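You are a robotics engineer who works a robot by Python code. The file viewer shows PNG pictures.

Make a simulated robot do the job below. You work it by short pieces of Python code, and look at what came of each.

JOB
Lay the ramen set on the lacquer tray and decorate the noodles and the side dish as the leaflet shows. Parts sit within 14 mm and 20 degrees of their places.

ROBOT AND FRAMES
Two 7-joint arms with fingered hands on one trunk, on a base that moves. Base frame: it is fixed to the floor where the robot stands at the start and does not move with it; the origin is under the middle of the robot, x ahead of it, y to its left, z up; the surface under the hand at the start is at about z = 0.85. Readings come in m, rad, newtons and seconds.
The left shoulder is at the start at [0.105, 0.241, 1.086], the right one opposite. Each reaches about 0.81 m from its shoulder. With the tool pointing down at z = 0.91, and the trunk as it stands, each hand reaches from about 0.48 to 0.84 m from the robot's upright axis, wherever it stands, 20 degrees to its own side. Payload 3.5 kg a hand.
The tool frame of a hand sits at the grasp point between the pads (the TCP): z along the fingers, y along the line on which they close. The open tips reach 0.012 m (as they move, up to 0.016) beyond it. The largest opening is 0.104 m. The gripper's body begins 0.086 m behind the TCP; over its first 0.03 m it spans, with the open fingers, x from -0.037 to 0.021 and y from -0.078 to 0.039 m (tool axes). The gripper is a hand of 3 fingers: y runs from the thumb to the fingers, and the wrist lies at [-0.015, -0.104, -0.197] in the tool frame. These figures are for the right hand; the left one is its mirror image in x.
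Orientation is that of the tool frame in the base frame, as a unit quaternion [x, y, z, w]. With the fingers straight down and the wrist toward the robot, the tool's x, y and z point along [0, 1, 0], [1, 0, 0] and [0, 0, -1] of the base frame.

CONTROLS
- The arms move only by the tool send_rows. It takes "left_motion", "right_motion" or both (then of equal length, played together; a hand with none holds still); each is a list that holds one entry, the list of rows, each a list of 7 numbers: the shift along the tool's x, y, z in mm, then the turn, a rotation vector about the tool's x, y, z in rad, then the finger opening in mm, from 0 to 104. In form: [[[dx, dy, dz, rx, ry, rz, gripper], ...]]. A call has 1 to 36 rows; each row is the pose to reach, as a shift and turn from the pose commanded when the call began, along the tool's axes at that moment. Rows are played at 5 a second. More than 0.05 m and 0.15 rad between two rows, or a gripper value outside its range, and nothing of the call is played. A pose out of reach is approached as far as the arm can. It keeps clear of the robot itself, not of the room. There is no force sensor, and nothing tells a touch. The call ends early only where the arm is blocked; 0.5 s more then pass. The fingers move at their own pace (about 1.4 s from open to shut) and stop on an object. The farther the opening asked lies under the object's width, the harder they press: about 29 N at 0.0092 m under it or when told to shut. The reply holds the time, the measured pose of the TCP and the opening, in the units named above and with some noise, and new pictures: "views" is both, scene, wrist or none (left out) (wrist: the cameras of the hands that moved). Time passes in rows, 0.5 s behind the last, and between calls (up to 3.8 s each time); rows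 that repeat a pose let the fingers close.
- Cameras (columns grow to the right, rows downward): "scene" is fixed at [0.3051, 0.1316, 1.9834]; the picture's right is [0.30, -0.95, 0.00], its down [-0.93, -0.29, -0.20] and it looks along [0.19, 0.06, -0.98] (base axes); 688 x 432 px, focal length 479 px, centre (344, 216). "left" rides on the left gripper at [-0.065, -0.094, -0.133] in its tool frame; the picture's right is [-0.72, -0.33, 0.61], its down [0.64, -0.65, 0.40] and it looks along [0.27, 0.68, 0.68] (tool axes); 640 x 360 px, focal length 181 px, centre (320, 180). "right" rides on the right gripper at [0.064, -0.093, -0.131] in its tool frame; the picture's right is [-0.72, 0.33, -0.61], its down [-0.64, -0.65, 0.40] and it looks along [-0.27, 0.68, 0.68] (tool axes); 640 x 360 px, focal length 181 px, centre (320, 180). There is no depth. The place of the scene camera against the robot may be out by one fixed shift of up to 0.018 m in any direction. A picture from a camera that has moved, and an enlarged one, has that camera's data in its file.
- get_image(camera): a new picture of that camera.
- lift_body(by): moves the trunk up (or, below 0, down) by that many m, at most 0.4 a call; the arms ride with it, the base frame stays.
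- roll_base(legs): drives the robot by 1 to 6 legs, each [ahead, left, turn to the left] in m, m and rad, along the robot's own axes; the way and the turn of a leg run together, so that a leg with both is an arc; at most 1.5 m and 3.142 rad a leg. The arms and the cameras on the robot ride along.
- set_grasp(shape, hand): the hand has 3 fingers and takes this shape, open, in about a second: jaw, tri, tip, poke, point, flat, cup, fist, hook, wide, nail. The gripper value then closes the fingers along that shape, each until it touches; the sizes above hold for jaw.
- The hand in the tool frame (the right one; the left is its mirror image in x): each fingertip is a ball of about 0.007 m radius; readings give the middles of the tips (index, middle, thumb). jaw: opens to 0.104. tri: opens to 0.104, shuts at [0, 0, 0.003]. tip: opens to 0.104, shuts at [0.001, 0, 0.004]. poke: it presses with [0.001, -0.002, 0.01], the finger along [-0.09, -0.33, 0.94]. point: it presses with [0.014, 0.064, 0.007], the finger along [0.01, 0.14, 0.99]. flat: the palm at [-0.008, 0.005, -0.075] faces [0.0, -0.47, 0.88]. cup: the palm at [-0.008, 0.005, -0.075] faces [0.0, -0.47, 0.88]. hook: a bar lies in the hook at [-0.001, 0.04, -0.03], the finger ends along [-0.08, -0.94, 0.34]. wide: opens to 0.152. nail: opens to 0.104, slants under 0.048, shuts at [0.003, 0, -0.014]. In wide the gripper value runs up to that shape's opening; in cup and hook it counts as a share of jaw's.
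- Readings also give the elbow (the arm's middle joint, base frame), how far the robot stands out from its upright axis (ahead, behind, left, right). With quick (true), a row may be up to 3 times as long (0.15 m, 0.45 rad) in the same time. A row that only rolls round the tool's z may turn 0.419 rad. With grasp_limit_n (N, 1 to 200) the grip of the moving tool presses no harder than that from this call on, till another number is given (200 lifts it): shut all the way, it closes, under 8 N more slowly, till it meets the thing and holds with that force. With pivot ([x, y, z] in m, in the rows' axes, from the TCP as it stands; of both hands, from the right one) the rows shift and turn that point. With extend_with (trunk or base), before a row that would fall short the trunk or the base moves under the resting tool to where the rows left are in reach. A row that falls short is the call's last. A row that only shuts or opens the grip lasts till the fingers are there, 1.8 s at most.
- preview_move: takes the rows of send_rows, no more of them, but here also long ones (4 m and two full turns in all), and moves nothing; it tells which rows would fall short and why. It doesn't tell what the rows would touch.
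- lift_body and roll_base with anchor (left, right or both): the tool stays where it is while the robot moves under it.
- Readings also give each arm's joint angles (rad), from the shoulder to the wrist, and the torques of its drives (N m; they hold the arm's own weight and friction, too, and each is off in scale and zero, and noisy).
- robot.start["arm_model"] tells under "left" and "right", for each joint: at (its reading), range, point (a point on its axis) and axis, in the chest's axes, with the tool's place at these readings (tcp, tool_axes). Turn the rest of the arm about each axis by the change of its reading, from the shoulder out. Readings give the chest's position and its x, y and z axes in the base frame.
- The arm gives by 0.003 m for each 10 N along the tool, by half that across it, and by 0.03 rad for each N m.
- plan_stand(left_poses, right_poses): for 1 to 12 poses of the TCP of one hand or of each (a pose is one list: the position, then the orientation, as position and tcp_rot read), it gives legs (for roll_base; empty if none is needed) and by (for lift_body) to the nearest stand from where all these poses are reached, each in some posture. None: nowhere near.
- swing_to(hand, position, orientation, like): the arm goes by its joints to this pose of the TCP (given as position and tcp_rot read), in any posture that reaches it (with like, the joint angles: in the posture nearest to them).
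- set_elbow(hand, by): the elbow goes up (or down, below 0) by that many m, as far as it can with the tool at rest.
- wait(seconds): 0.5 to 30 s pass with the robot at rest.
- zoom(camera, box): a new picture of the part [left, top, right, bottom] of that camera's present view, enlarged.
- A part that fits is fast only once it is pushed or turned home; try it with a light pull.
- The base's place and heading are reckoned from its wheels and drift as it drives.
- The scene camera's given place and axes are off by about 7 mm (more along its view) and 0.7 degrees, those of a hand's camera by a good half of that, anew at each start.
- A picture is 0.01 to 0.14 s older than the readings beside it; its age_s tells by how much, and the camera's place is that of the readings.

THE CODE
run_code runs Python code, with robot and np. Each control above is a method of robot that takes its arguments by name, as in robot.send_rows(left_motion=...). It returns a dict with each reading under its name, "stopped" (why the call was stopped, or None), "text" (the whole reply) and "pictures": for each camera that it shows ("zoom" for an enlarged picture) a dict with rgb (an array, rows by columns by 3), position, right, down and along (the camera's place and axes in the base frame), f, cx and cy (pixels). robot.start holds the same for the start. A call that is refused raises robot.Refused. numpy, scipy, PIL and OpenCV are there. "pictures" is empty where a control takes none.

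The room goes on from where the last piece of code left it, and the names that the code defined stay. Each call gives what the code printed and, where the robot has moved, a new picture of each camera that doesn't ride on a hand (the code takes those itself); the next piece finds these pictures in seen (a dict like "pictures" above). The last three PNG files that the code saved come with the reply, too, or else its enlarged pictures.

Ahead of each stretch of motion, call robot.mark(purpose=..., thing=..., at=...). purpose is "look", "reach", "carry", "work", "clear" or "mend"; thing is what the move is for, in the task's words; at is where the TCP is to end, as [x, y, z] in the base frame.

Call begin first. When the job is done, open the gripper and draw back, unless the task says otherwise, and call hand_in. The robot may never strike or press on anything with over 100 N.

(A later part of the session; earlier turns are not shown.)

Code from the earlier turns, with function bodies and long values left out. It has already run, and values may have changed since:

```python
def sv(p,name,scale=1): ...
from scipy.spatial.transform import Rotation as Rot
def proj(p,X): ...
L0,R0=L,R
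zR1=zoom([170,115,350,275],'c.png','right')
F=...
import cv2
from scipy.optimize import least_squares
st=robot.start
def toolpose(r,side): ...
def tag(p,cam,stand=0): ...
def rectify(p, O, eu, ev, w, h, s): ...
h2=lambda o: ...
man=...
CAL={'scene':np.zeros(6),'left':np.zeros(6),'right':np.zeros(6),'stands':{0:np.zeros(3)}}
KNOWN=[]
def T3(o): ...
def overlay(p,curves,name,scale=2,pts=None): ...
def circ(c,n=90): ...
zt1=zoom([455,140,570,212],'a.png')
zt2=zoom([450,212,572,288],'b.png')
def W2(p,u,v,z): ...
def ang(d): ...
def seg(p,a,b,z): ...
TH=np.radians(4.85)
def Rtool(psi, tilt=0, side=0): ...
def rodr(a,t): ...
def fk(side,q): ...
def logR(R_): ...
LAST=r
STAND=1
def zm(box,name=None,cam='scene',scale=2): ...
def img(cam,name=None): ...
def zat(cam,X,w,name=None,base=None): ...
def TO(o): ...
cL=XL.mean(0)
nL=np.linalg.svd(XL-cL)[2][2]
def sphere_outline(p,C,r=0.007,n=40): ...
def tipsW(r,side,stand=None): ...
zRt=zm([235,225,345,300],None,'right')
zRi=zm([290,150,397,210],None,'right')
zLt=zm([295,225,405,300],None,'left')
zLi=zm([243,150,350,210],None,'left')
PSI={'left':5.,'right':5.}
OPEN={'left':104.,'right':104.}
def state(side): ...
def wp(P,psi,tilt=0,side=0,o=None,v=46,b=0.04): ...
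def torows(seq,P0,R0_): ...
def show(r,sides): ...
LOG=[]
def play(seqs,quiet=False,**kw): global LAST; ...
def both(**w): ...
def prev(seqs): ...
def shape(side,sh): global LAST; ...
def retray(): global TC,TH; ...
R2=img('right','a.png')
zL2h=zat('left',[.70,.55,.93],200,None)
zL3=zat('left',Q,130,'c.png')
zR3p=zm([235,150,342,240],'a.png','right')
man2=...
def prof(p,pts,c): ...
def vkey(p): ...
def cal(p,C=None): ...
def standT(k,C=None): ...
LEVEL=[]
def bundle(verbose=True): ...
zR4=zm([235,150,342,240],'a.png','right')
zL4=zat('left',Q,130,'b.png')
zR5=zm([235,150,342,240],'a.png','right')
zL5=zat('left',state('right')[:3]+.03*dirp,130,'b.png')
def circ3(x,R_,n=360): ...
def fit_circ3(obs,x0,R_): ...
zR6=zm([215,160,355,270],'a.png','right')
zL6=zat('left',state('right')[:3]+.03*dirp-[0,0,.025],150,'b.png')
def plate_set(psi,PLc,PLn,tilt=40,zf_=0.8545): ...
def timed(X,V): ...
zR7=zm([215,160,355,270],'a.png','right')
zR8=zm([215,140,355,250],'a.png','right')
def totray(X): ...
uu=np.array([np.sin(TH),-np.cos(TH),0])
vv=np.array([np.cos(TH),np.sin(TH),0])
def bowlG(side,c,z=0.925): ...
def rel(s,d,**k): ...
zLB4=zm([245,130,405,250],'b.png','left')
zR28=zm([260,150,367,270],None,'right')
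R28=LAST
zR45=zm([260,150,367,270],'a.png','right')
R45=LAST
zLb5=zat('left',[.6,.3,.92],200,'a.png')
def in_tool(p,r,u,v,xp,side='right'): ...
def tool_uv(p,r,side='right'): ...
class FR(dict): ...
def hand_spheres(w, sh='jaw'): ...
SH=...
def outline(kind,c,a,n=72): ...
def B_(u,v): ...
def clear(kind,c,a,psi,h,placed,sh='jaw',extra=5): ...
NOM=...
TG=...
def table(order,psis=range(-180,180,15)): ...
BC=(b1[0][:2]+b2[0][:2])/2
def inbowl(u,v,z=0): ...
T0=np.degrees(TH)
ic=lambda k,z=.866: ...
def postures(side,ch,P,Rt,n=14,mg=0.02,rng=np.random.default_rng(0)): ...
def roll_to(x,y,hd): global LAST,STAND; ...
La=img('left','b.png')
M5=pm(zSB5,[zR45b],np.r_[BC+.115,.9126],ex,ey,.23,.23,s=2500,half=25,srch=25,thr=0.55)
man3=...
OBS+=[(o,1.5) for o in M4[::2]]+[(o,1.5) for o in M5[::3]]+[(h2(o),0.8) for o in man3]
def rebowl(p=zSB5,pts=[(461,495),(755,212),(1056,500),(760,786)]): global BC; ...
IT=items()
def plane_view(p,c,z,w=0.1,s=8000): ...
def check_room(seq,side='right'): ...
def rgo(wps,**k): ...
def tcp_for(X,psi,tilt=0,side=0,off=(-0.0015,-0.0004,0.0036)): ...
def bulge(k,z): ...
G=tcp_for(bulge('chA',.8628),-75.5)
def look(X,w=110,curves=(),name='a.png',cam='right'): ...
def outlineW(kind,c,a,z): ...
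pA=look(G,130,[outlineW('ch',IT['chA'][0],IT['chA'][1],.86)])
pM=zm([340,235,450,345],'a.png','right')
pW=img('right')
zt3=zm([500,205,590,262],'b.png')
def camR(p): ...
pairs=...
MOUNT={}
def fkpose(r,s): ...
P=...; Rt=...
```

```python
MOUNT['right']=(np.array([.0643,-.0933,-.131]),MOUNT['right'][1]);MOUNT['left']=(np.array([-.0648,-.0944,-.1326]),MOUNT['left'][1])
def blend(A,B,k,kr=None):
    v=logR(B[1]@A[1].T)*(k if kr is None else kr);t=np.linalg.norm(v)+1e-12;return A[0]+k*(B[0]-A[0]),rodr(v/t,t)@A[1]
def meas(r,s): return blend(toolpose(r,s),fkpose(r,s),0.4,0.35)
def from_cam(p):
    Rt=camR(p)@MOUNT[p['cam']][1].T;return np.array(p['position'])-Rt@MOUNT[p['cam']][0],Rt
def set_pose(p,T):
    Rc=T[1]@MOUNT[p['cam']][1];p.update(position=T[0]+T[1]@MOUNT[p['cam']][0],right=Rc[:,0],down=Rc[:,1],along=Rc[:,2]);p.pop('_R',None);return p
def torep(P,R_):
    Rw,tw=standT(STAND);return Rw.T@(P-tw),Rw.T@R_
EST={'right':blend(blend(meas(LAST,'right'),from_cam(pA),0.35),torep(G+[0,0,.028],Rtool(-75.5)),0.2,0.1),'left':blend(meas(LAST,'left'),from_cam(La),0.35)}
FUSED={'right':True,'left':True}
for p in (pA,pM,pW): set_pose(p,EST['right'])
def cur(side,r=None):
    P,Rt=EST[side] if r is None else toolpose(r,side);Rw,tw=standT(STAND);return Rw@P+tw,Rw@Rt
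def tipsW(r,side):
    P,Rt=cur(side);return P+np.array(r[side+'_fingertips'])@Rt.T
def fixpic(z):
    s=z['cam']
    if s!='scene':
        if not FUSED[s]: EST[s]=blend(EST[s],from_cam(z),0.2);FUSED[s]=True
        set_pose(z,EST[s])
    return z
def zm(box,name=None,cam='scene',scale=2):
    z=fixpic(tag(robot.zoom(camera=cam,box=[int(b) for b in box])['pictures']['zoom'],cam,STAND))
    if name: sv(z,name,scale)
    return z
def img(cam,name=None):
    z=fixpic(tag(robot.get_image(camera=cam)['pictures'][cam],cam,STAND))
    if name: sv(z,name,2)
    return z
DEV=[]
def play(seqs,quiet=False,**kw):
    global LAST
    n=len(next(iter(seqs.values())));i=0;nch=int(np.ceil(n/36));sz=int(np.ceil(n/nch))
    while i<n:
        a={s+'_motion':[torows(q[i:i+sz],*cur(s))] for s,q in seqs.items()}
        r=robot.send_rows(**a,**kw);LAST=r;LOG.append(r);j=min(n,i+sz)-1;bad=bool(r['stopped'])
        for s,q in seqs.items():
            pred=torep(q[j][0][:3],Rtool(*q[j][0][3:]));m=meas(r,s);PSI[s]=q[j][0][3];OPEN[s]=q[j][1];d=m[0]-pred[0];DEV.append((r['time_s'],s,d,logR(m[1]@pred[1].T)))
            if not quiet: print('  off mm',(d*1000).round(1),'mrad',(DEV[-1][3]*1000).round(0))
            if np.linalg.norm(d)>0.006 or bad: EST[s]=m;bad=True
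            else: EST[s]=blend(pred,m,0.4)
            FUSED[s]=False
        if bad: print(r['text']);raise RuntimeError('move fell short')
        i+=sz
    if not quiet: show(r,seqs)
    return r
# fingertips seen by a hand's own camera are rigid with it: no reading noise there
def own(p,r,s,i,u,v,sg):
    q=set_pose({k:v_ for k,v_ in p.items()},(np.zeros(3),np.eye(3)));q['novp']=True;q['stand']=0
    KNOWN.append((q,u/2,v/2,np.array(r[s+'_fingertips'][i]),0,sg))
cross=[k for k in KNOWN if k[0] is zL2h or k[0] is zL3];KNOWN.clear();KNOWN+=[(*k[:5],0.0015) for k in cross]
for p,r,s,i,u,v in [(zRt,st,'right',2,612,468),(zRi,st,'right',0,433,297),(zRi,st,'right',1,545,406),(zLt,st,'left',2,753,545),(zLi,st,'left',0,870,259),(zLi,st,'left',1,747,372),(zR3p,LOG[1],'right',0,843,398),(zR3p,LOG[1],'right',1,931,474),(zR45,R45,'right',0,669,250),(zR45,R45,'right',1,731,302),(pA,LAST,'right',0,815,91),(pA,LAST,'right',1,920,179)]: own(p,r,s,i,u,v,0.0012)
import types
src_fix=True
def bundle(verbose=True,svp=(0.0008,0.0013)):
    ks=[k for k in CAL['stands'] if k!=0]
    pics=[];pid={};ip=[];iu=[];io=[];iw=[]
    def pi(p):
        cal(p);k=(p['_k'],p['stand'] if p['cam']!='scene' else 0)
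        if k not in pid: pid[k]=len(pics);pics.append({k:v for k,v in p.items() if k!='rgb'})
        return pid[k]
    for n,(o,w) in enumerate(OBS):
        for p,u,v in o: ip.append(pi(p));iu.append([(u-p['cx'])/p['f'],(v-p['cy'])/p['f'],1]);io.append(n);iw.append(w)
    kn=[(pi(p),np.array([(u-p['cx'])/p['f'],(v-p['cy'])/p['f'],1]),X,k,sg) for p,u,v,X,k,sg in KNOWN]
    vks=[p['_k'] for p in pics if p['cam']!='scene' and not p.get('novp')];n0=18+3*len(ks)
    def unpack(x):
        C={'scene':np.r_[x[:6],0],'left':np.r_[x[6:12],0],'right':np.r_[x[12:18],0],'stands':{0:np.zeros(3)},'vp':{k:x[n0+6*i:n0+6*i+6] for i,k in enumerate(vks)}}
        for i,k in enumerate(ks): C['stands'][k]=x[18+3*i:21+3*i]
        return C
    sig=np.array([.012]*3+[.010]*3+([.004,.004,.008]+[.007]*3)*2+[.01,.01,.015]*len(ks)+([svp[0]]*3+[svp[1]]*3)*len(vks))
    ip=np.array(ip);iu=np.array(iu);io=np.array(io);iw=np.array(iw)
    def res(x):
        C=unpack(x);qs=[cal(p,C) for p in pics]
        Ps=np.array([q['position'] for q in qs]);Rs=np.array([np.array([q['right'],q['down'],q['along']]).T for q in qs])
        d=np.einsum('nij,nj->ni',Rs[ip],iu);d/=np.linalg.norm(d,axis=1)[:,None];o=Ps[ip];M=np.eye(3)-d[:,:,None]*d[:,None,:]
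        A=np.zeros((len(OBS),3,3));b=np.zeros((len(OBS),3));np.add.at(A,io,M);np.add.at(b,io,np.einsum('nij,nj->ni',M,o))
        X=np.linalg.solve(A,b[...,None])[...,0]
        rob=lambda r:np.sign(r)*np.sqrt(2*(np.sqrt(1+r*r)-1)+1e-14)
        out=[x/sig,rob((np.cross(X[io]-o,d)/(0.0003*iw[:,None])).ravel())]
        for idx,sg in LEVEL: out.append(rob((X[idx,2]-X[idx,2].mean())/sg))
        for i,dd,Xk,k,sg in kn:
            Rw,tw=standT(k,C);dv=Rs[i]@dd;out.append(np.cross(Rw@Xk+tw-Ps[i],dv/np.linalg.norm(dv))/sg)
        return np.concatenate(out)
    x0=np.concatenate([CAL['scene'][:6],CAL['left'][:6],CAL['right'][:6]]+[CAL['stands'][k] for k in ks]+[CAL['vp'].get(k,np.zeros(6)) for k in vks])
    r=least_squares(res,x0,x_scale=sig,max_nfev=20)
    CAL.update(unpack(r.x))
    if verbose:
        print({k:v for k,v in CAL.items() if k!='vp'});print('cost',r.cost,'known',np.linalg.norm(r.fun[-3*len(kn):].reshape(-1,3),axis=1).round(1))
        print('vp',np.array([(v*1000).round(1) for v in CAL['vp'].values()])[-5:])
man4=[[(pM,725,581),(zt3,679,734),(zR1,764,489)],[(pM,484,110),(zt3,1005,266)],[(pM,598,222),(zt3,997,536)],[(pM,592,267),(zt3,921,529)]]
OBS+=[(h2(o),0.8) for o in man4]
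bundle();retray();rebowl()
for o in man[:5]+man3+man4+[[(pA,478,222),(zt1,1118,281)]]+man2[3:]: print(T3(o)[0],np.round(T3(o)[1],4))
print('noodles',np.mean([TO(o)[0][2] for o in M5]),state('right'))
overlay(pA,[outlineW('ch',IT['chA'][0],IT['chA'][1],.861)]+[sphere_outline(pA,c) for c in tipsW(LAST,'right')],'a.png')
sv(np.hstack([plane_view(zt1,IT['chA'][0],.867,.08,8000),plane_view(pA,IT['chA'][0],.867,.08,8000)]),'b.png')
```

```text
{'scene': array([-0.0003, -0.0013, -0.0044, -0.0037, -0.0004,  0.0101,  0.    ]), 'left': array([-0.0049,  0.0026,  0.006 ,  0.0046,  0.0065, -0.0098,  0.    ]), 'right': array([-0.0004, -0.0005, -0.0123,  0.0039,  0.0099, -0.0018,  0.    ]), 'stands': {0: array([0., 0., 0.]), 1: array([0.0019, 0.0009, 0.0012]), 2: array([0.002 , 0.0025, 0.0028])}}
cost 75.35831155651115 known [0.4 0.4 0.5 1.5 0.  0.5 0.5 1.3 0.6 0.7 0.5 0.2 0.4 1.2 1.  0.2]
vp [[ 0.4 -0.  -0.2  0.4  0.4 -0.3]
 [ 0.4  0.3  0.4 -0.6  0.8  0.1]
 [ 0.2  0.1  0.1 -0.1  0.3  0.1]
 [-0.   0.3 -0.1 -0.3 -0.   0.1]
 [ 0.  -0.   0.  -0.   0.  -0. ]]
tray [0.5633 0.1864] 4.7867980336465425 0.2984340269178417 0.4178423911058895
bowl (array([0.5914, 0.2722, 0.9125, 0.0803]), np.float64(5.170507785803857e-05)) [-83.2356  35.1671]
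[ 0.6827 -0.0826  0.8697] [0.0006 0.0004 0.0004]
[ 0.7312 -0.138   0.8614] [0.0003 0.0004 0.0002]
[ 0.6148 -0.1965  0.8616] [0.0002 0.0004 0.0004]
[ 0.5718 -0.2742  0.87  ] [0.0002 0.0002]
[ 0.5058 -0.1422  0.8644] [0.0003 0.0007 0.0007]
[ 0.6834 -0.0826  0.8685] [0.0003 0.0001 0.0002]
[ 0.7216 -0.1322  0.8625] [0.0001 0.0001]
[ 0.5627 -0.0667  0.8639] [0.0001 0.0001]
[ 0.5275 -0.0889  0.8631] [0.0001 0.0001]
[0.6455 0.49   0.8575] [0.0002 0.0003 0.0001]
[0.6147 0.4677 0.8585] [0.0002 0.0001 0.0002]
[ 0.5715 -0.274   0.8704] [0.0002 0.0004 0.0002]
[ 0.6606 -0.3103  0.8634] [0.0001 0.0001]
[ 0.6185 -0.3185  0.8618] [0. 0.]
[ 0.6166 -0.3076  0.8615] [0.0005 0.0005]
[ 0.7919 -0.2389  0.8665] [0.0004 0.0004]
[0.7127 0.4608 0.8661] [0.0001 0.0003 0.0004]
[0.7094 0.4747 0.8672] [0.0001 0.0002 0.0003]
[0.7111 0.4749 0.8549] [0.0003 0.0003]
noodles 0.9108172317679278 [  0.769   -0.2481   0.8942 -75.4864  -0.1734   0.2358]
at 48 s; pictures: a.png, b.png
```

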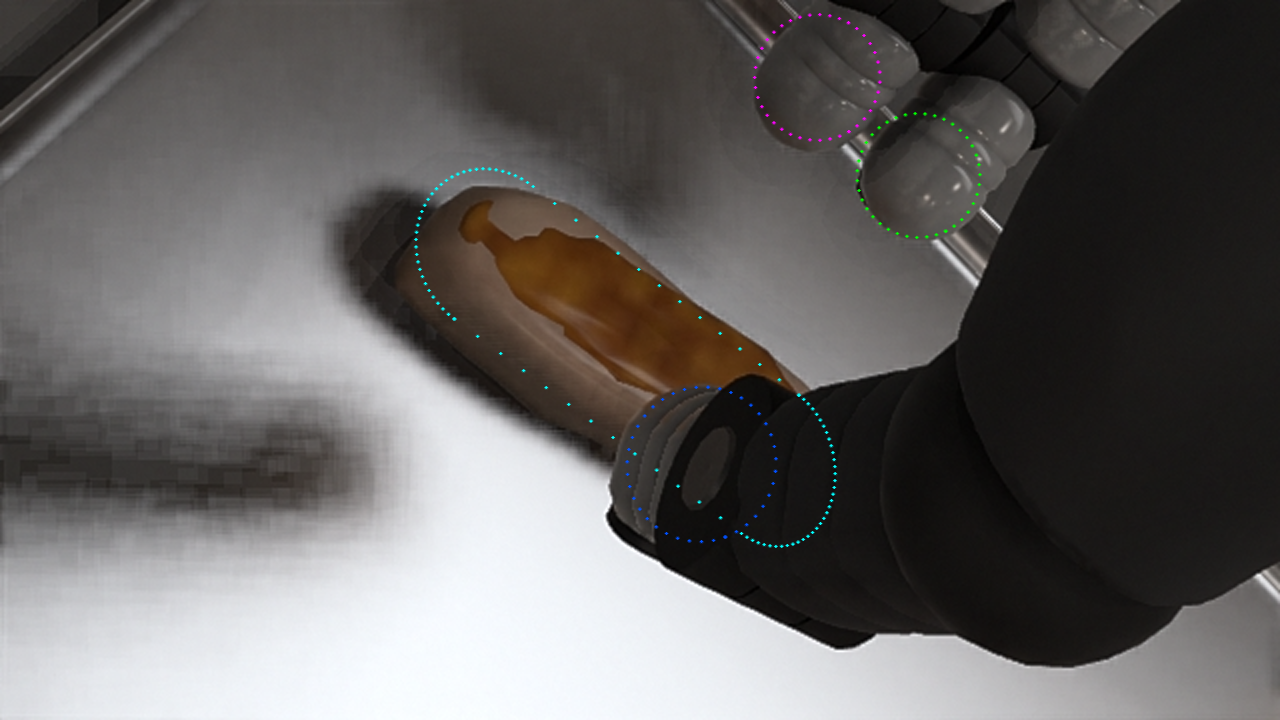

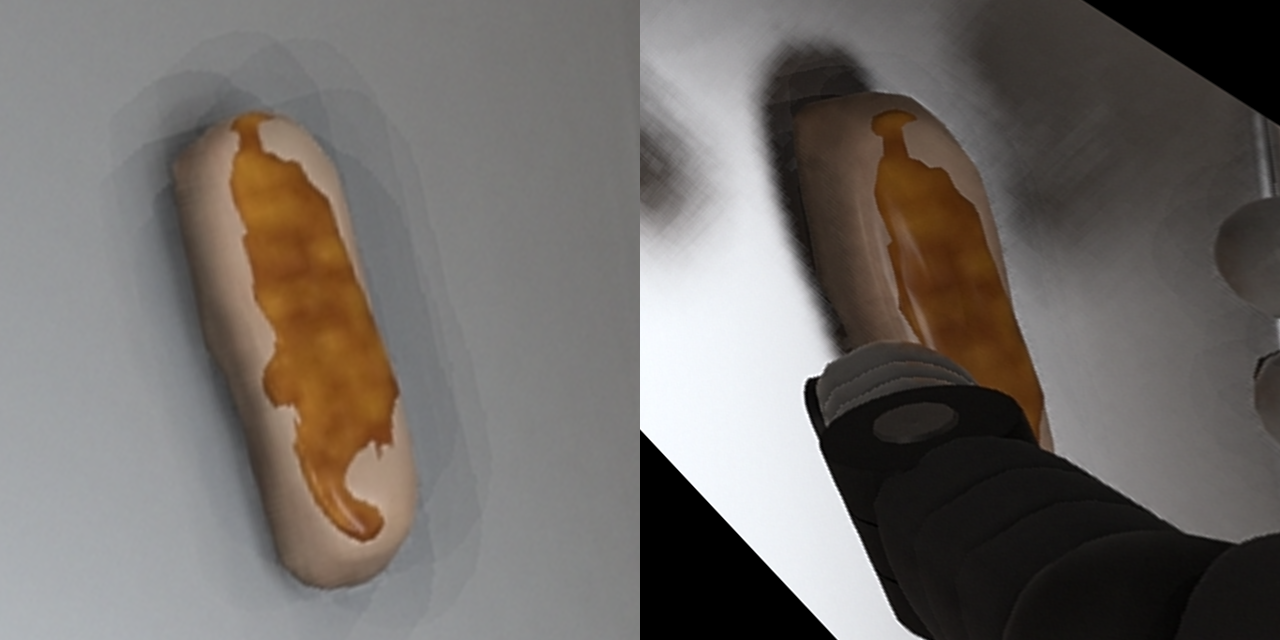

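```python
def items():
    I={}
    I['chA']=seg(zt1,(1128,558),(1115,272),0.861)
    I['chB']=seg(zt1,(891,698),(592,672),0.861)
    I['chC']=seg(zt2,(303,150),(548,304),0.861)
    I['egg1']=seg(zt1,(252,657),(248,458),0.869)
    I['egg2']=seg(zt2,(1068,569),(1058,372),0.8695)
    I['men1']=seg(zt2,(136,421),(75,229),0.8625)
    I['men2']=seg(zt2,(1272,321),(1281,119),0.8625)
    c=W2(zt1,564,424,.862);I['nar1']=(c,ang(W2(zt1,523,458,.862)-c),.03)
    c=W2(zt2,730,175,.862);I['nar2']=(c,ang(W2(zt2,757,222,.862)-c),.03)
    I['scal']=(W2(zt2,359,595,.859),0,.026)
    for k,(p,u,v) in {'k1':(zt1,246,287),'k2':(zt1,525,192),'k3':(zt2,137,595),'k4':(zt2,667,684)}.items(): I[k]=(W2(p,u,v,.862),0,.026)
    return I
IT=items();SH['ch']=('cap',21,8.7,14)
def grip(lim=None,n=1,**o):
    global LAST
    r=robot.send_rows(**{s+'_motion':[[[0,0,0,0,0,0,float(v)]]*n] for s,v in o.items()},**({'grasp_limit_n':lim} if lim else {}));LAST=r;LOG.append(r)
    for s,v in o.items():
        OPEN[s]=float(v);m=meas(r,s);print(s,'w',r[s+'_width'],'tips',r[s+'_fingertips'],'off',((m[0]-EST[s][0])*1000).round(1),'t',r['time_s'])
    return r
G=tcp_for(bulge('chA',.8625),-75.5);print(G)
play(both(right=[wp(G,-75.5,v=14)]))
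print(LAST['right_fingertips'])
grip(right=0,lim=4)
pA2=look(G,110,[outlineW('ch',IT['chA'][0],IT['chA'][1],.861)])
```

```text
[ 0.768  -0.247   0.8661]
  off mm [ 0.3 -0.1  0.7] mrad [-7.  2.  1.]
right at [  0.7682  -0.247    0.8664 -75.4821   0.1342  -0.0906] w 0.0308 elbow [0.4459, -0.123, 1.0863] q [1.833, 0.867, -1.731, 0.738, 1.04, -1.351, 1.421]
t 48.7 chest [0.1509, 0.2916, 1.0897] stopped None []
[[0.0061, 0.0237, 0.0039], [-0.0106, 0.0227, 0.0042], [0.0001, -0.023, 0.0032]]
right w 0.0142 tips [[0.0058, 0.0133, 0.0043], [-0.011, 0.013, 0.0033], [-0.0008, -0.0174, 0.0027]] off [-0.4  0.3  0.9] t 49.5
at 49 s; pictures: scene, a.png
```

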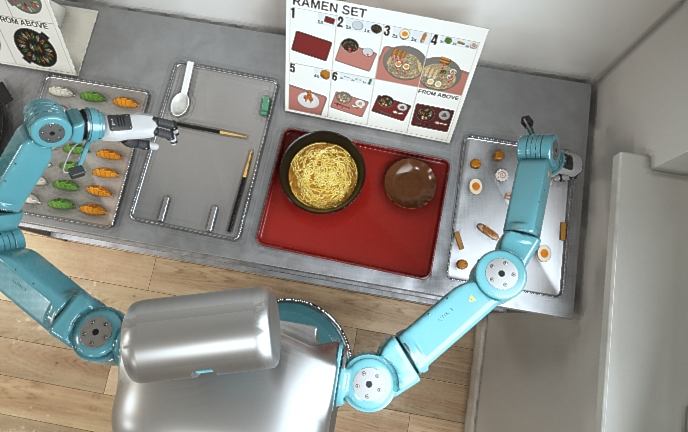

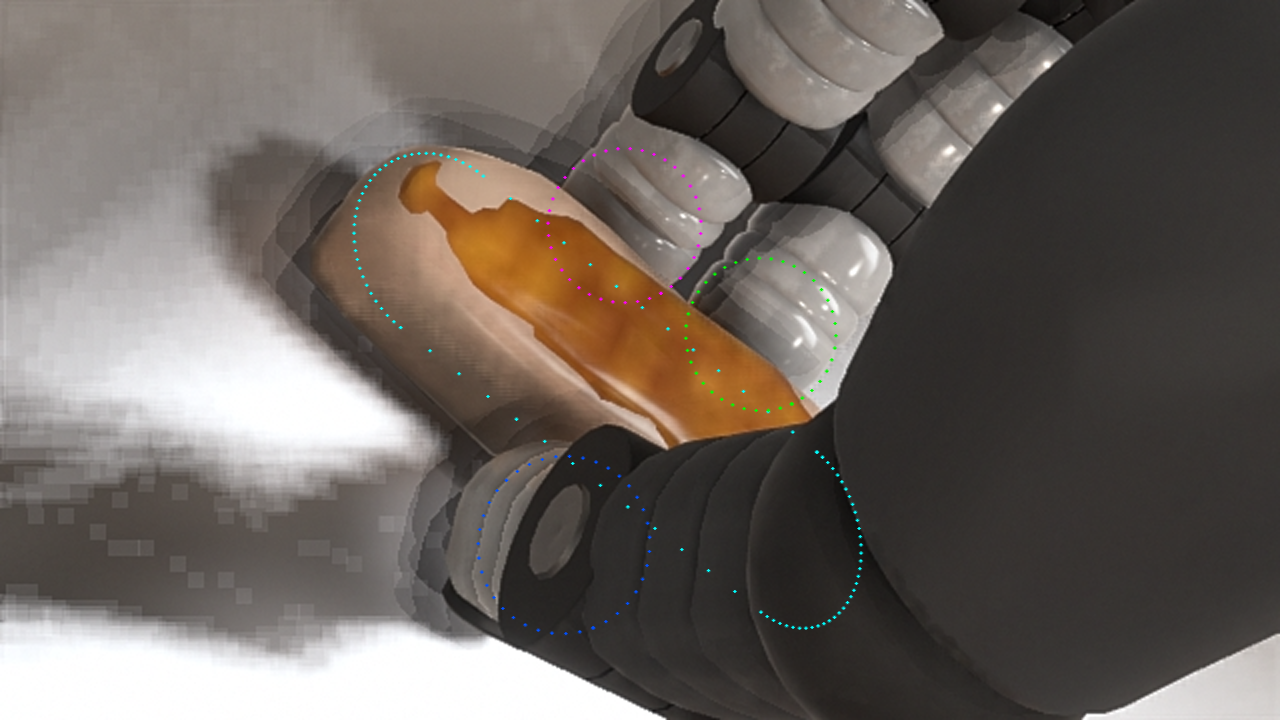

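```python
ZN=0.9115;ZF=0.8535
def held_from(c_world,axis):
    P,Rt=cur('right');return Rt.T@(np.r_[c_world[:2],ZF]-P)
def place_tcp(X,psi,off,tilt=0,side=0): return np.array(X)-Rtool(psi,tilt,side)@off
def tips_mid():
    t=np.array(LAST['right_fingertips']);return (t[:2,1].mean()+t[2,1])/2
HO=held_from(IT['chA'][0],0);HO[1]=tips_mid();print(HO)
TG.update(c1=(-54.5,2),c2=(-34.5,2),c3=(-14.5,2))
Pp=place_tcp(inbowl(*TG['c1'],ZN+.0005),T0-90,HO);print(Pp)
robot.mark(purpose='carry',thing='pork slice',at=[float(a) for a in Pp])
s0=state('right');ACC=16.
rgo([wp(s0[:3]+[0,0,.04],s0[3],v=20,b=.025),wp([.66,.02,.975],-80,b=.1),wp([Pp[0],Pp[1],.975],T0-90,b=.025),wp(Pp+[0,0,.010],T0-90,v=20)])
print(LAST['right_width'],LAST['right_fingertips'])
def bowl_curves(): return [circ(np.r_[BC,ZN+.001,.08],120)]
pA3=look(Pp,130,[outlineW('ch',inbowl(*TG['c1']),T0,state('right')[2]-.005)]+bowl_curves())
pL=zat('left',Pp,110,'b.png');pS=zm([255,118,375,218],'c.png')
```

```text
[-0.0012 -0.0021  0.0126]
[0.5902 0.3247 0.9246]
room (sill/wall, leaflet, lowest): {'wrist': (np.float64(0.103), np.float64(0.166), np.float64(1.018)), 'cam': (np.float64(0.13), np.float64(0.082), np.float64(0.979)), 'knuckle': (np.float64(0.021), np.float64(0.147), np.float64(0.899)), 'palm': (np.float64(0.045), np.float64(0.151), np.float64(0.944))}
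18 rows: every row is in reach
right fingertips at the last pose, as now bent (base frame): [[0.596, 0.309, 0.93], [0.579, 0.308, 0.93], [0.588, 0.338, 0.931]]
  off mm [ 2.1 -0.3 -0.3] mrad [1. 2. 1.]
right at [  0.5911   0.3246   0.9345 -85.2117  -0.0373  -0.0503] w 0.0119 elbow [0.4752, 0.1604, 1.1696] q [2.121, -0.134, -1.878, 1.145, 1.791, -2.009, 2.789]
t 53.8 chest [0.1518, 0.2908, 1.091] stopped None []
0.0119 [[0.0052, 0.0112, 0.0046], [-0.0115, 0.0111, 0.0038], [0.0, -0.0167, 0.0029]]
at 54 s; pictures: scene, a.png, b.png, c.png
```

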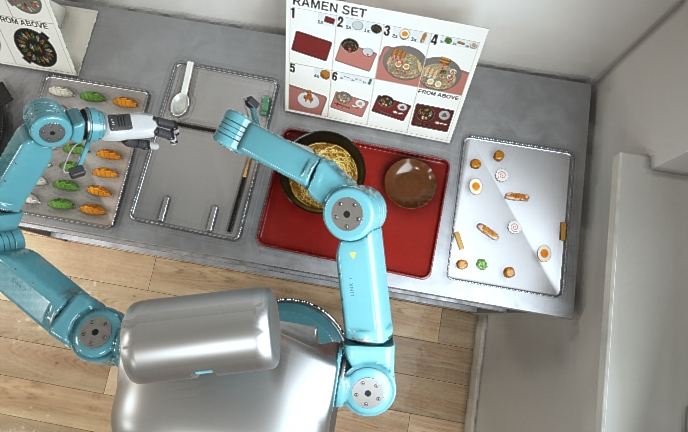

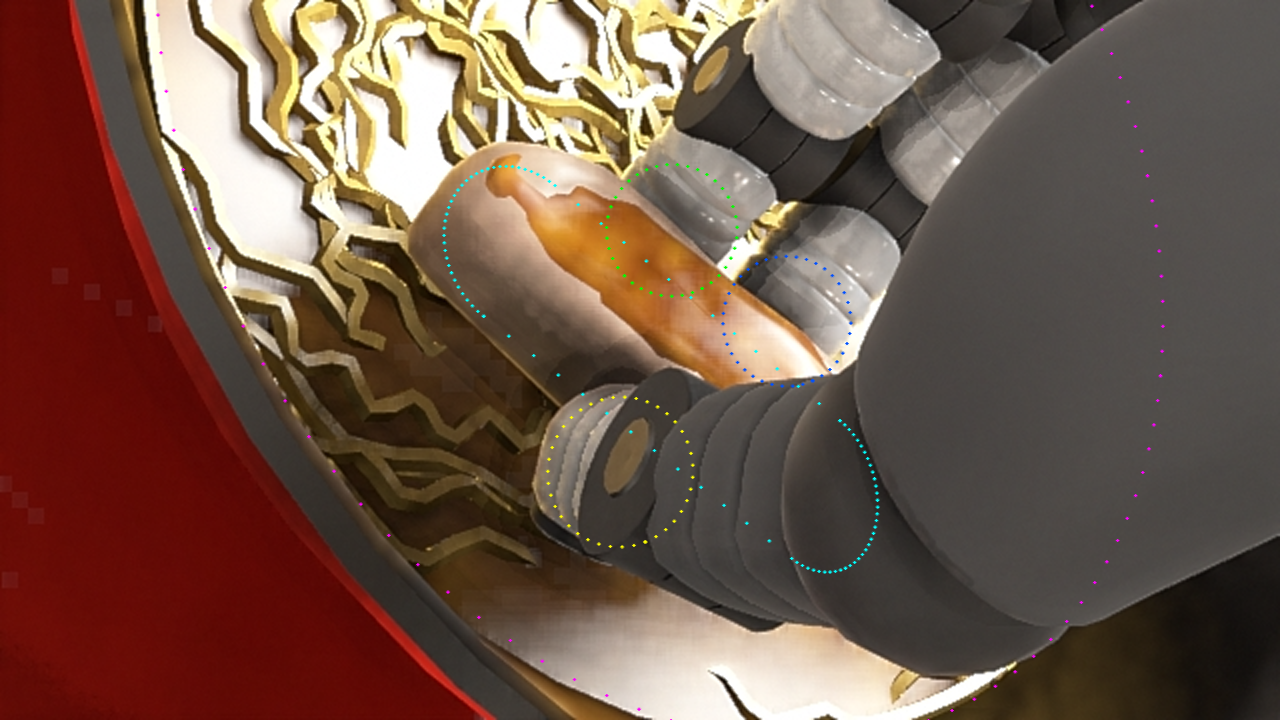

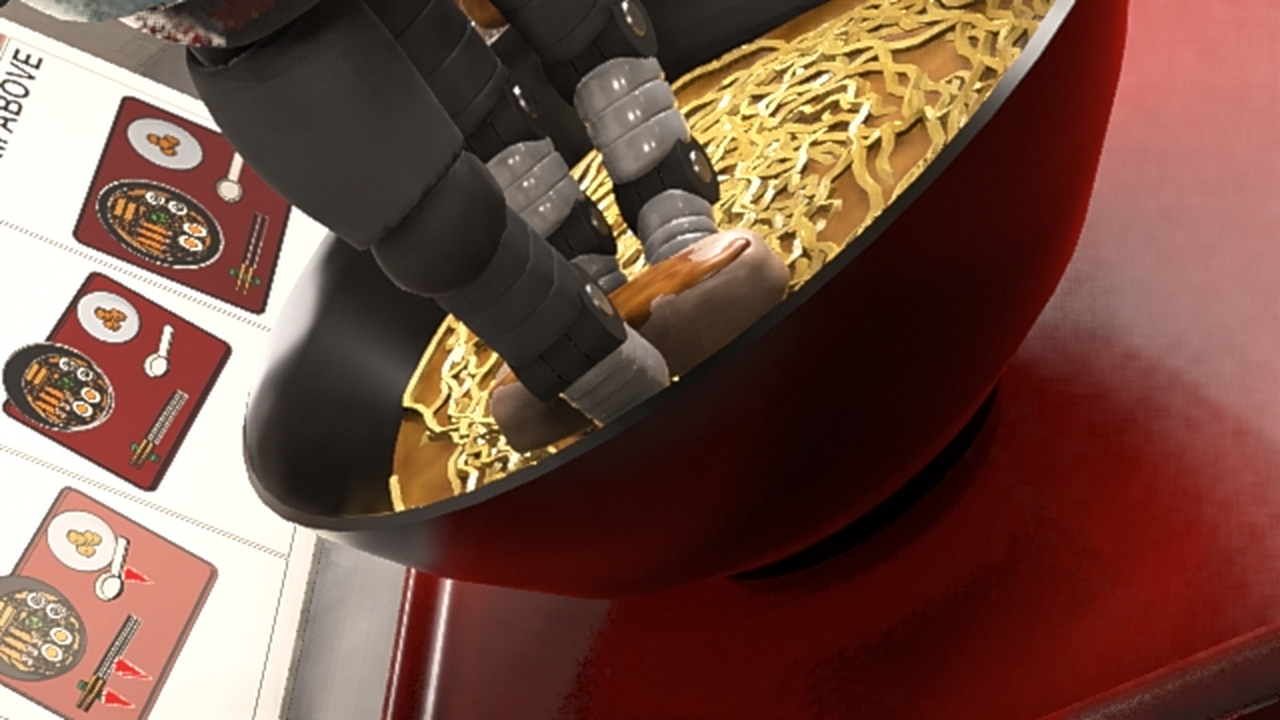

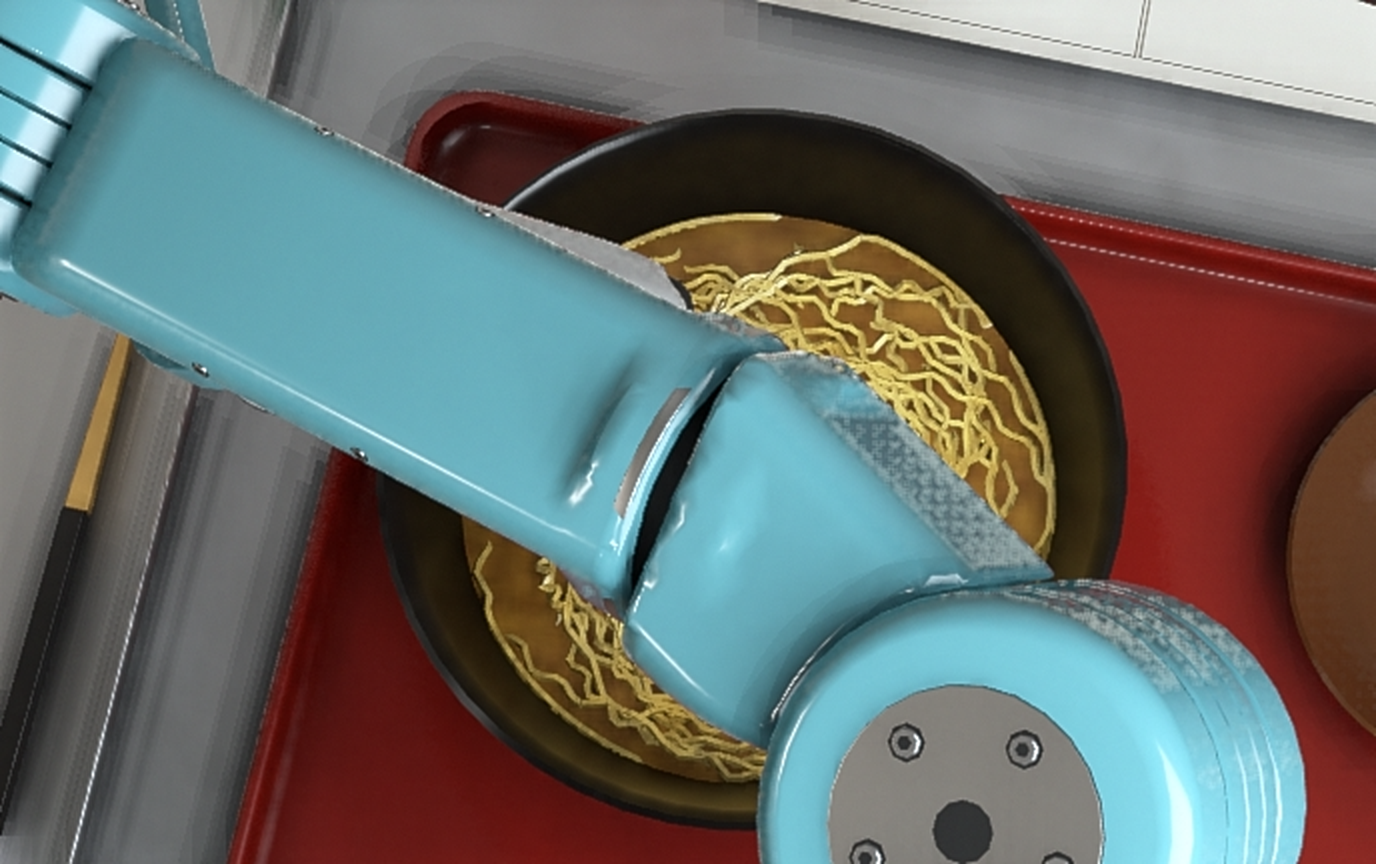

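```python
HO[1]=tips_mid();Pp=place_tcp(inbowl(*TG['c1'],ZN+.0005),T0-90,HO)
ACC=16.
play(both(right=[wp(Pp,T0-90,v=8)]));print(LAST['right_fingertips'])
pA4=look(Pp,130,bowl_curves(),'a.png')
G=tcp_for(bulge('chB',.8625),IT['chB'][1]-90);psiB=IT['chB'][1]-90
robot.mark(purpose='clear',thing='pork slice',at=[float(a) for a in Pp+[0,0,.045]])
grip(right=23)
pA5=look(Pp,130,bowl_curves(),'b.png')
robot.mark(purpose='reach',thing='pork slice',at=[float(a) for a in G])
ACC=20.
rgo([wp(Pp+[0,0,.05],T0-90,v=20,b=.022),wp([.62,.1,.975],-45,o=32,b=.1),wp(G+[0,0,.06],psiB,b=.025),wp(G+[0,0,.025],psiB,v=20)])
def bowl_view(name='c.png',z=.921,items_=()):
    p=zm([275,128,372,218]);im=plane_view_t(p,BC,z,.19,4500)
    for k in items_:
        kind,uv,a=NOM[k];O=outline(kind,B_(*uv),a)
        for v_,mu in O: cv2.circle(im,(int((95-mu)*4.5),int((95-v_)*4.5)),1,(0,255,255),-1)
    sv(im,name);return p
def plane_view_t(p,c,z,w,s): return rectify(cal(p),np.r_[c[:2],z]-uu*w/2+vv*w/2,uu,-vv,w,w,s)
uu=np.array([np.sin(TH),-np.cos(TH),0]);vv=np.array([np.cos(TH),np.sin(TH),0]);T0=np.degrees(TH)
pB=look(G,130,[outlineW('ch',IT['chB'][0],IT['chB'][1],.861)],'b2.png')
bv=bowl_view('c.png',.919,['c1','c2','c3'])
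```

```text
off mm [0.9 0.8 0.6] mrad [1. 2. 0.]
right at [  0.5906   0.3244   0.9249 -85.2254  -0.0371  -0.0343] w 0.0107 elbow [0.4748, 0.164, 1.1628] q [2.103, -0.136, -1.885, 1.15, 1.78, -1.995, 2.798]
t 54.5 chest [0.1513, 0.2907, 1.0911] stopped None []
[[0.0052, 0.0118, 0.0045], [-0.0109, 0.0109, 0.0038], [0.0009, -0.0156, 0.0038]]
right w 0.025 tips [[0.0064, 0.0196, 0.0037], [-0.011, 0.017, 0.0039], [0.0003, -0.0215, 0.0034]] off [0.6 0.9 0.5] t 56.1
room (sill/wall, leaflet, lowest): {'wrist': (np.float64(0.047), np.float64(0.231), np.float64(1.035)), 'cam': (np.float64(0.15), np.float64(0.147), np.float64(0.996)), 'knuckle': (np.float64(0.104), np.float64(0.138), np.float64(0.916)), 'palm': (np.float64(0.069), np.float64(0.193), np.float64(0.961))}
17 rows: every row is in reach
right fingertips at the last pose, as now bent (base frame): [[0.702, -0.178, 0.888], [0.704, -0.195, 0.888], [0.663, -0.192, 0.888]]
  off mm [-1.7  0.6  0.9] mrad [-1.  0.  1.]
right at [ 0.6879 -0.1838  0.8915 11.7349 -0.0056 -0.0145] w 0.0295 elbow [0.3061, -0.2282, 1.0985] q [2.3, 1.445, -2.11, 1.45, 1.696, -0.88, -0.103]
t 60.1 chest [0.1526, 0.2924, 1.0892] stopped None []
at 60 s; pictures: scene, b.png, b2.png, c.png
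```

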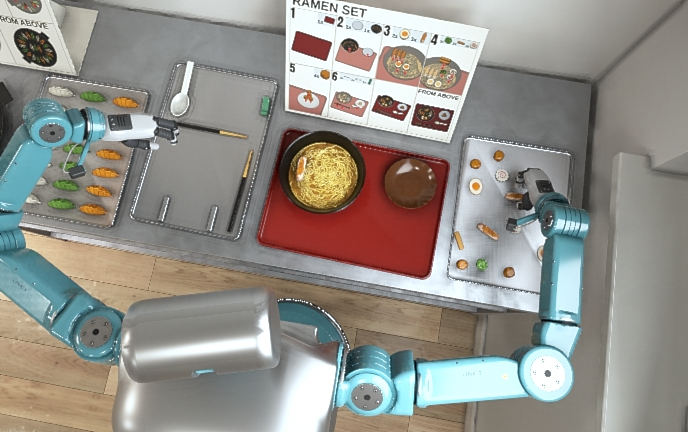

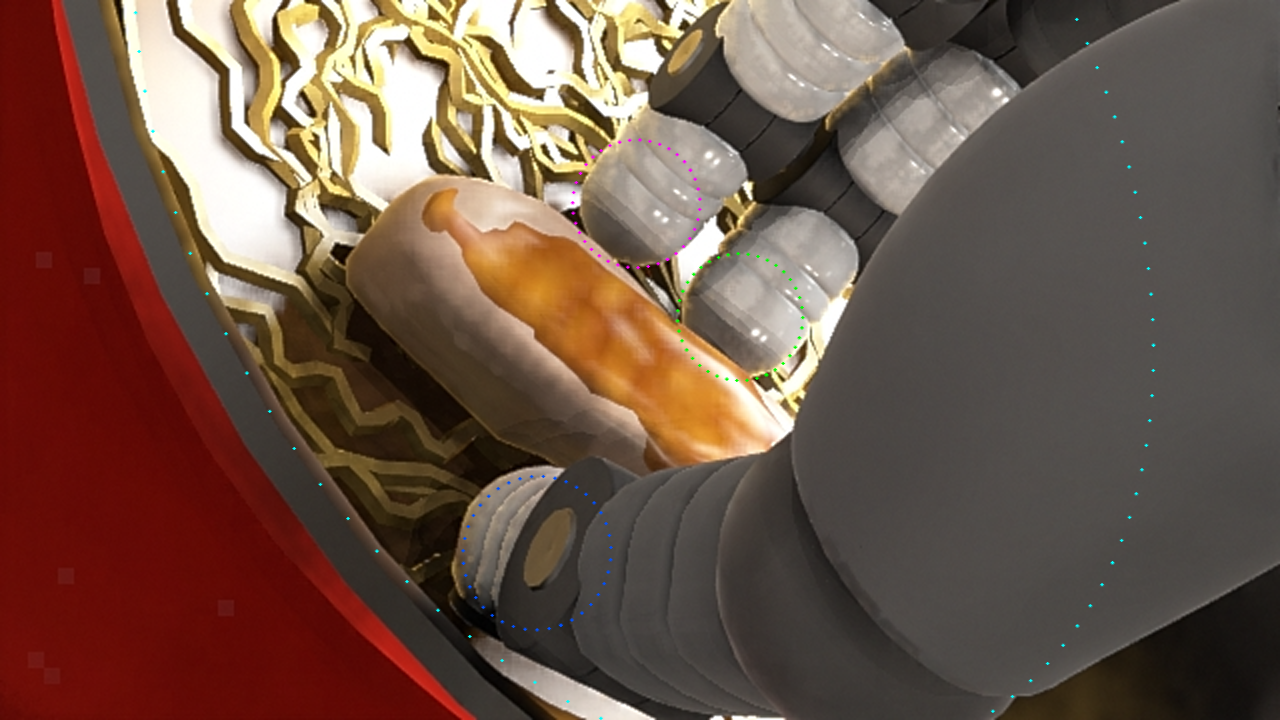

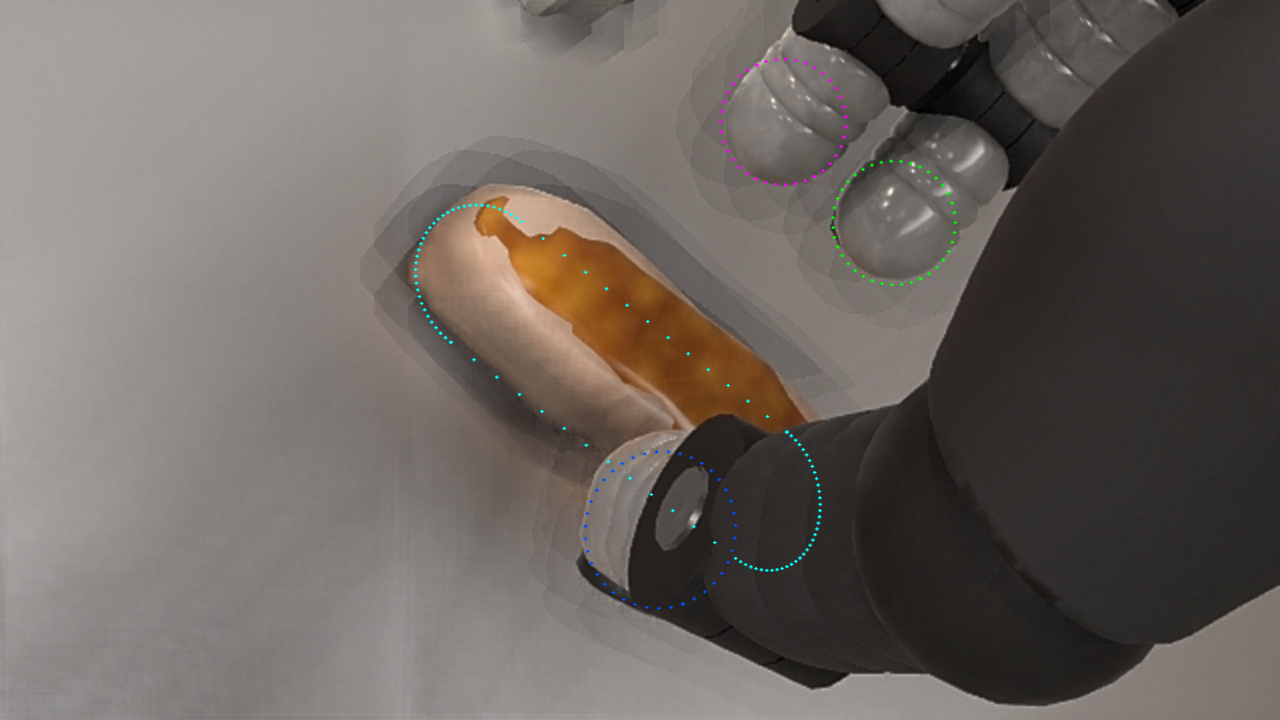

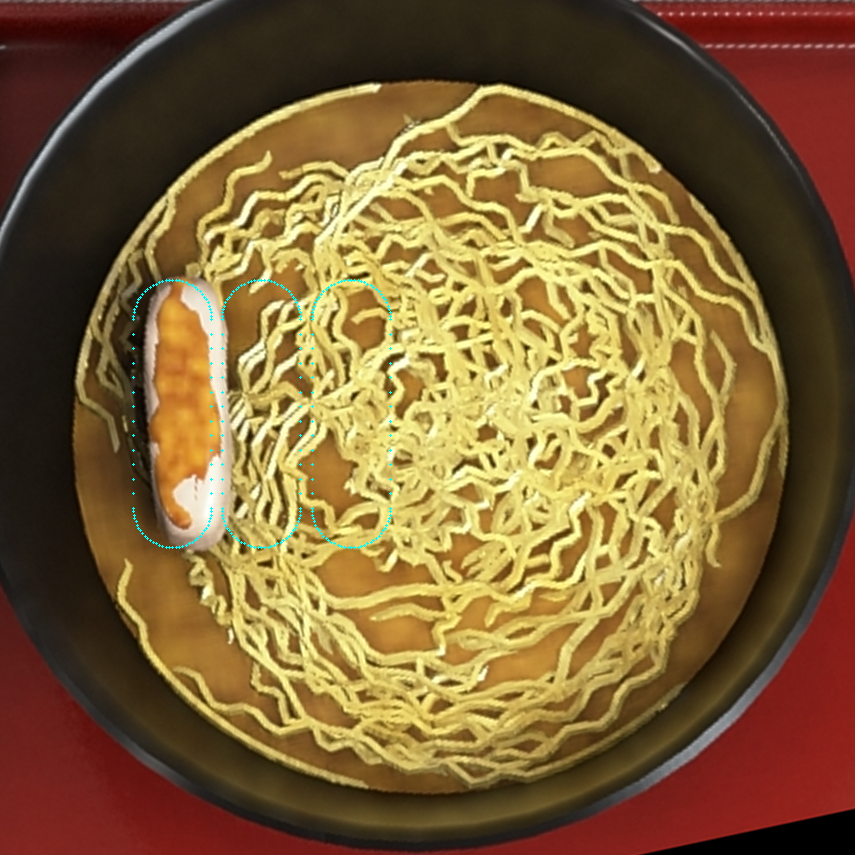

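```python
def do_pick(G,psi,c,side=0,lim=4,v=14):
    global HO,ACC
    ACC=20.;play(both(right=[wp(G,psi,0,side,v=v)]));grip(right=0,lim=lim)
    HO=held_from(c,0);print('HO',HO,'tips mid',tips_mid())
def carry(Pp,psi,side=0,hover=0.,via=None,zc=.975,thing=''):
    global ACC
    robot.mark(purpose='carry',thing=thing,at=[float(a) for a in Pp]);s0=state('right');ACC=16.
    mid=via or [wp([*(s0[:2]*.55+Pp[:2]*.45),zc],s0[3]*.5+psi*.5,0,side*.5+s0[5]*.5,b=.1)]
    w=[wp(s0[:3]+[0,0,.04],*s0[3:],v=20,b=.025)]+mid+[wp([Pp[0],Pp[1],zc],psi,0,side,b=.025),wp(Pp+[0,0,max(hover,.008)],psi,0,side,v=20,b=.002)]
    if not hover: w.append(wp(Pp,psi,0,side,v=7))
    rgo(w);print(LAST['right_width'],LAST['right_fingertips'])
def release_to(o,Gn,psin,on,thing,nxt,siden=0,via=None,zc=.975,hov=.025):
    global ACC
    s0=state('right');robot.mark(purpose='clear',thing=thing,at=[float(a) for a in s0[:3]+[0,0,.045]]);grip(right=o)
    robot.mark(purpose='reach',thing=nxt,at=[float(a) for a in Gn]);ACC=20.
    mid=via or [wp([*(s0[:2]*.55+Gn[:2]*.45),zc],s0[3]*.5+psin*.5,0,siden*.5+s0[5]*.5,o=on,b=.1)]
    rgo([wp([s0[0],s0[1],zc],*s0[3:],v=20,b=.018)]+mid+[wp(Gn+[0,0,.06],psin,0,siden,o=on,b=.025),wp(Gn+[0,0,hov],psin,0,siden,v=20)])
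do_pick(G,psiB,IT['chB'][0]);HO[1]=tips_mid()
TG.update(c1=(-53.3,3),c2=(-33.2,2.5),c3=(-12.8,2.5))
Pp=place_tcp(inbowl(*TG['c3'],ZN+.0003),T0-90,HO)
carry(Pp,T0-90,thing='pork slice')
pB3=look(Pp,130,[outlineW('ch',inbowl(*TG[k]),T0,.919) for k in('c1','c3')])
```

```text
off mm [-0.4  0.8 -0.2] mrad [ 0. -0.  1.]
right at [ 0.6885 -0.1837  0.866  11.7377  0.0098  0.0005] w 0.0295 elbow [0.3068, -0.2283, 1.0958] q [2.238, 1.44, -2.126, 1.445, 1.71, -0.801, -0.113]
t 61.0 chest [0.1526, 0.2923, 1.0892] stopped None []
right w 0.0077 tips [[0.007, 0.0134, 0.0052], [-0.0112, 0.014, 0.0047], [0.0002, -0.0138, 0.0032]] off [-0.7  0.5  0.9] t 62.4
HO [-0.0019 -0.0003  0.0125] tips mid -4.99999999999997e-05
room (sill/wall, leaflet, lowest): {'wrist': (np.float64(0.047), np.float64(0.226), np.float64(1.018)), 'cam': (np.float64(0.151), np.float64(0.142), np.float64(0.979)), 'knuckle': (np.float64(0.112), np.float64(0.135), np.float64(0.899)), 'palm': (np.float64(0.071), np.float64(0.188), np.float64(0.944))}
18 rows: every row is in reach
right fingertips at the last pose, as now bent (base frame): [[0.602, 0.268, 0.918], [0.584, 0.267, 0.918], [0.593, 0.296, 0.919]]
  off mm [1.8 0.8 1.1] mrad [ 0. -7. -3.]
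right at [  0.5954   0.2856   0.9248 -85.2716   0.008    0.1534] w 0.0114 elbow [0.4796, 0.1295, 1.1878] q [2.218, -0.03, -2.009, 1.323, 1.881, -1.885, 2.81]
t 66.4 chest [0.1522, 0.2918, 1.088] stopped None []
0.0114 [[0.0063, 0.0145, 0.0038], [-0.0112, 0.013, 0.0043], [0.0009, -0.0142, 0.0028]]
at 66 s; pictures: scene, a.png
```

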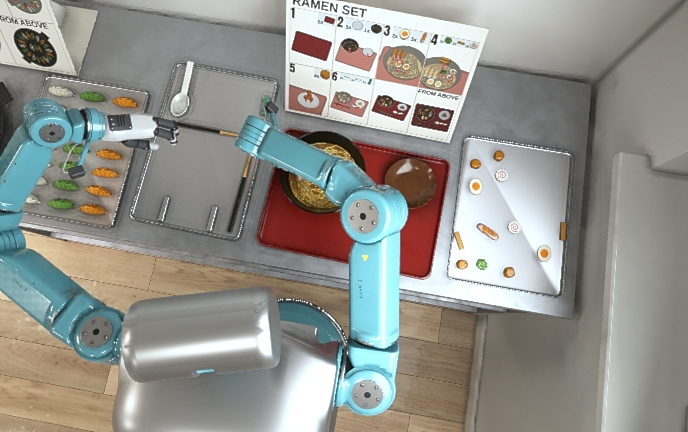

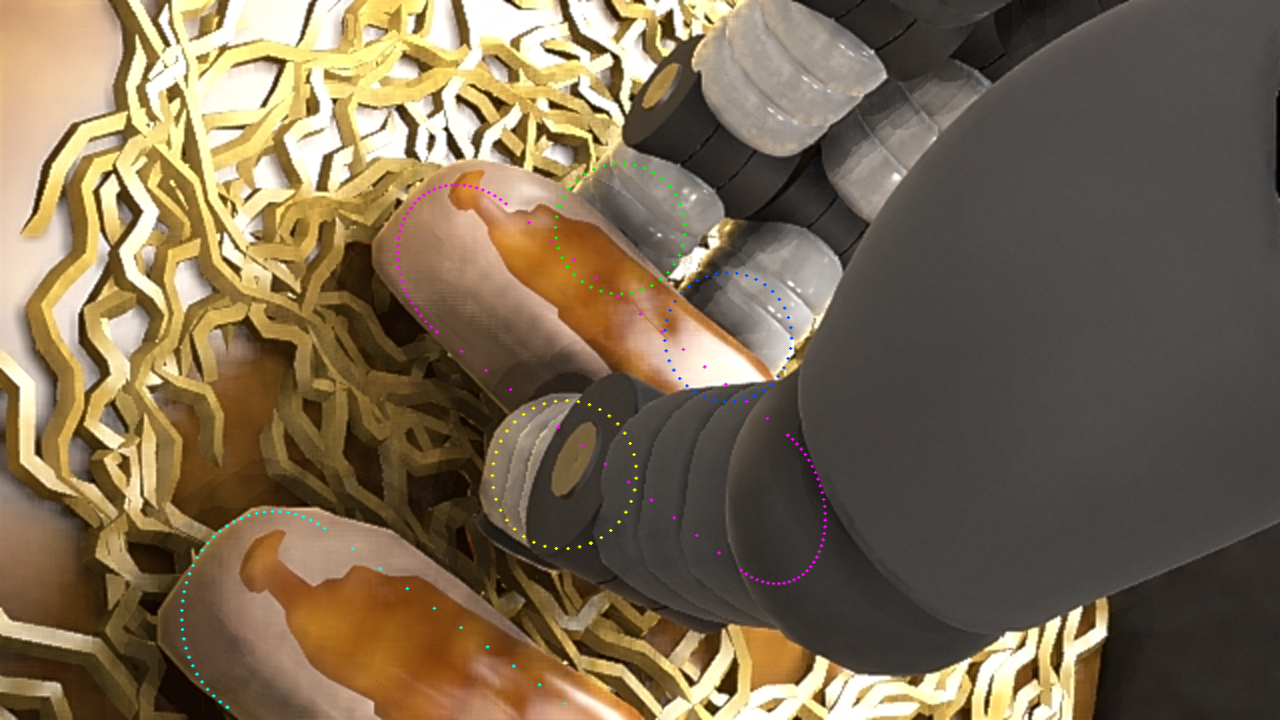

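```python
psiC=IT['chC'][1];G=tcp_for(bulge('chC',.862),psiC,off=(-.0018,-.0003,.0036))
release_to(22,G,psiC,72,'pork slice','pork slice')
pC=look(G,150,[outlineW('ch',IT['chC'][0],IT['chC'][1],.861)],'a.png')
for k in ('c1','c2','c3'): NOM[k+'t']=('ch',TG[k],0)
bv=bowl_view('c.png',.919,['c2t']);print(LAST['right_fingertips'])
```

```text
right w 0.0237 tips [[0.0059, 0.021, 0.0048], [-0.0108, 0.0183, 0.0036], [0.0013, -0.0205, 0.0033]] off [1.2 0.1 0.9] t 67.9
room (sill/wall, leaflet, lowest): {'wrist': (np.float64(0.231), np.float64(0.217), np.float64(1.035)), 'cam': (np.float64(0.213), np.float64(0.147), np.float64(0.996)), 'knuckle': (np.float64(0.123), np.float64(0.168), np.float64(0.916)), 'palm': (np.float64(0.172), np.float64(0.192), np.float64(0.961))}
15 rows: every row is in reach
right fingertips at the last pose, as now bent (base frame): [[0.583, -0.164, 0.886], [0.567, -0.157, 0.886], [0.59, -0.124, 0.887]]
  off mm [-0.1  0.1 -1.1] mrad [-4. -1.  0.]
right at [   0.587    -0.1385    0.8902 -106.6403    0.0819    0.0604] w 0.0715 elbow [0.374, -0.1856, 1.1581] q [2.414, 1.11, -2.37, 1.785, 1.415, -1.826, 2.546]
t 71.4 chest [0.15, 0.2928, 1.0941] stopped None []
[[0.0067, 0.0424, 0.0044], [-0.0115, 0.0433, 0.0045], [0.0007, -0.044, 0.0031]]
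at 71 s; pictures: scene, a.png, c.png
```

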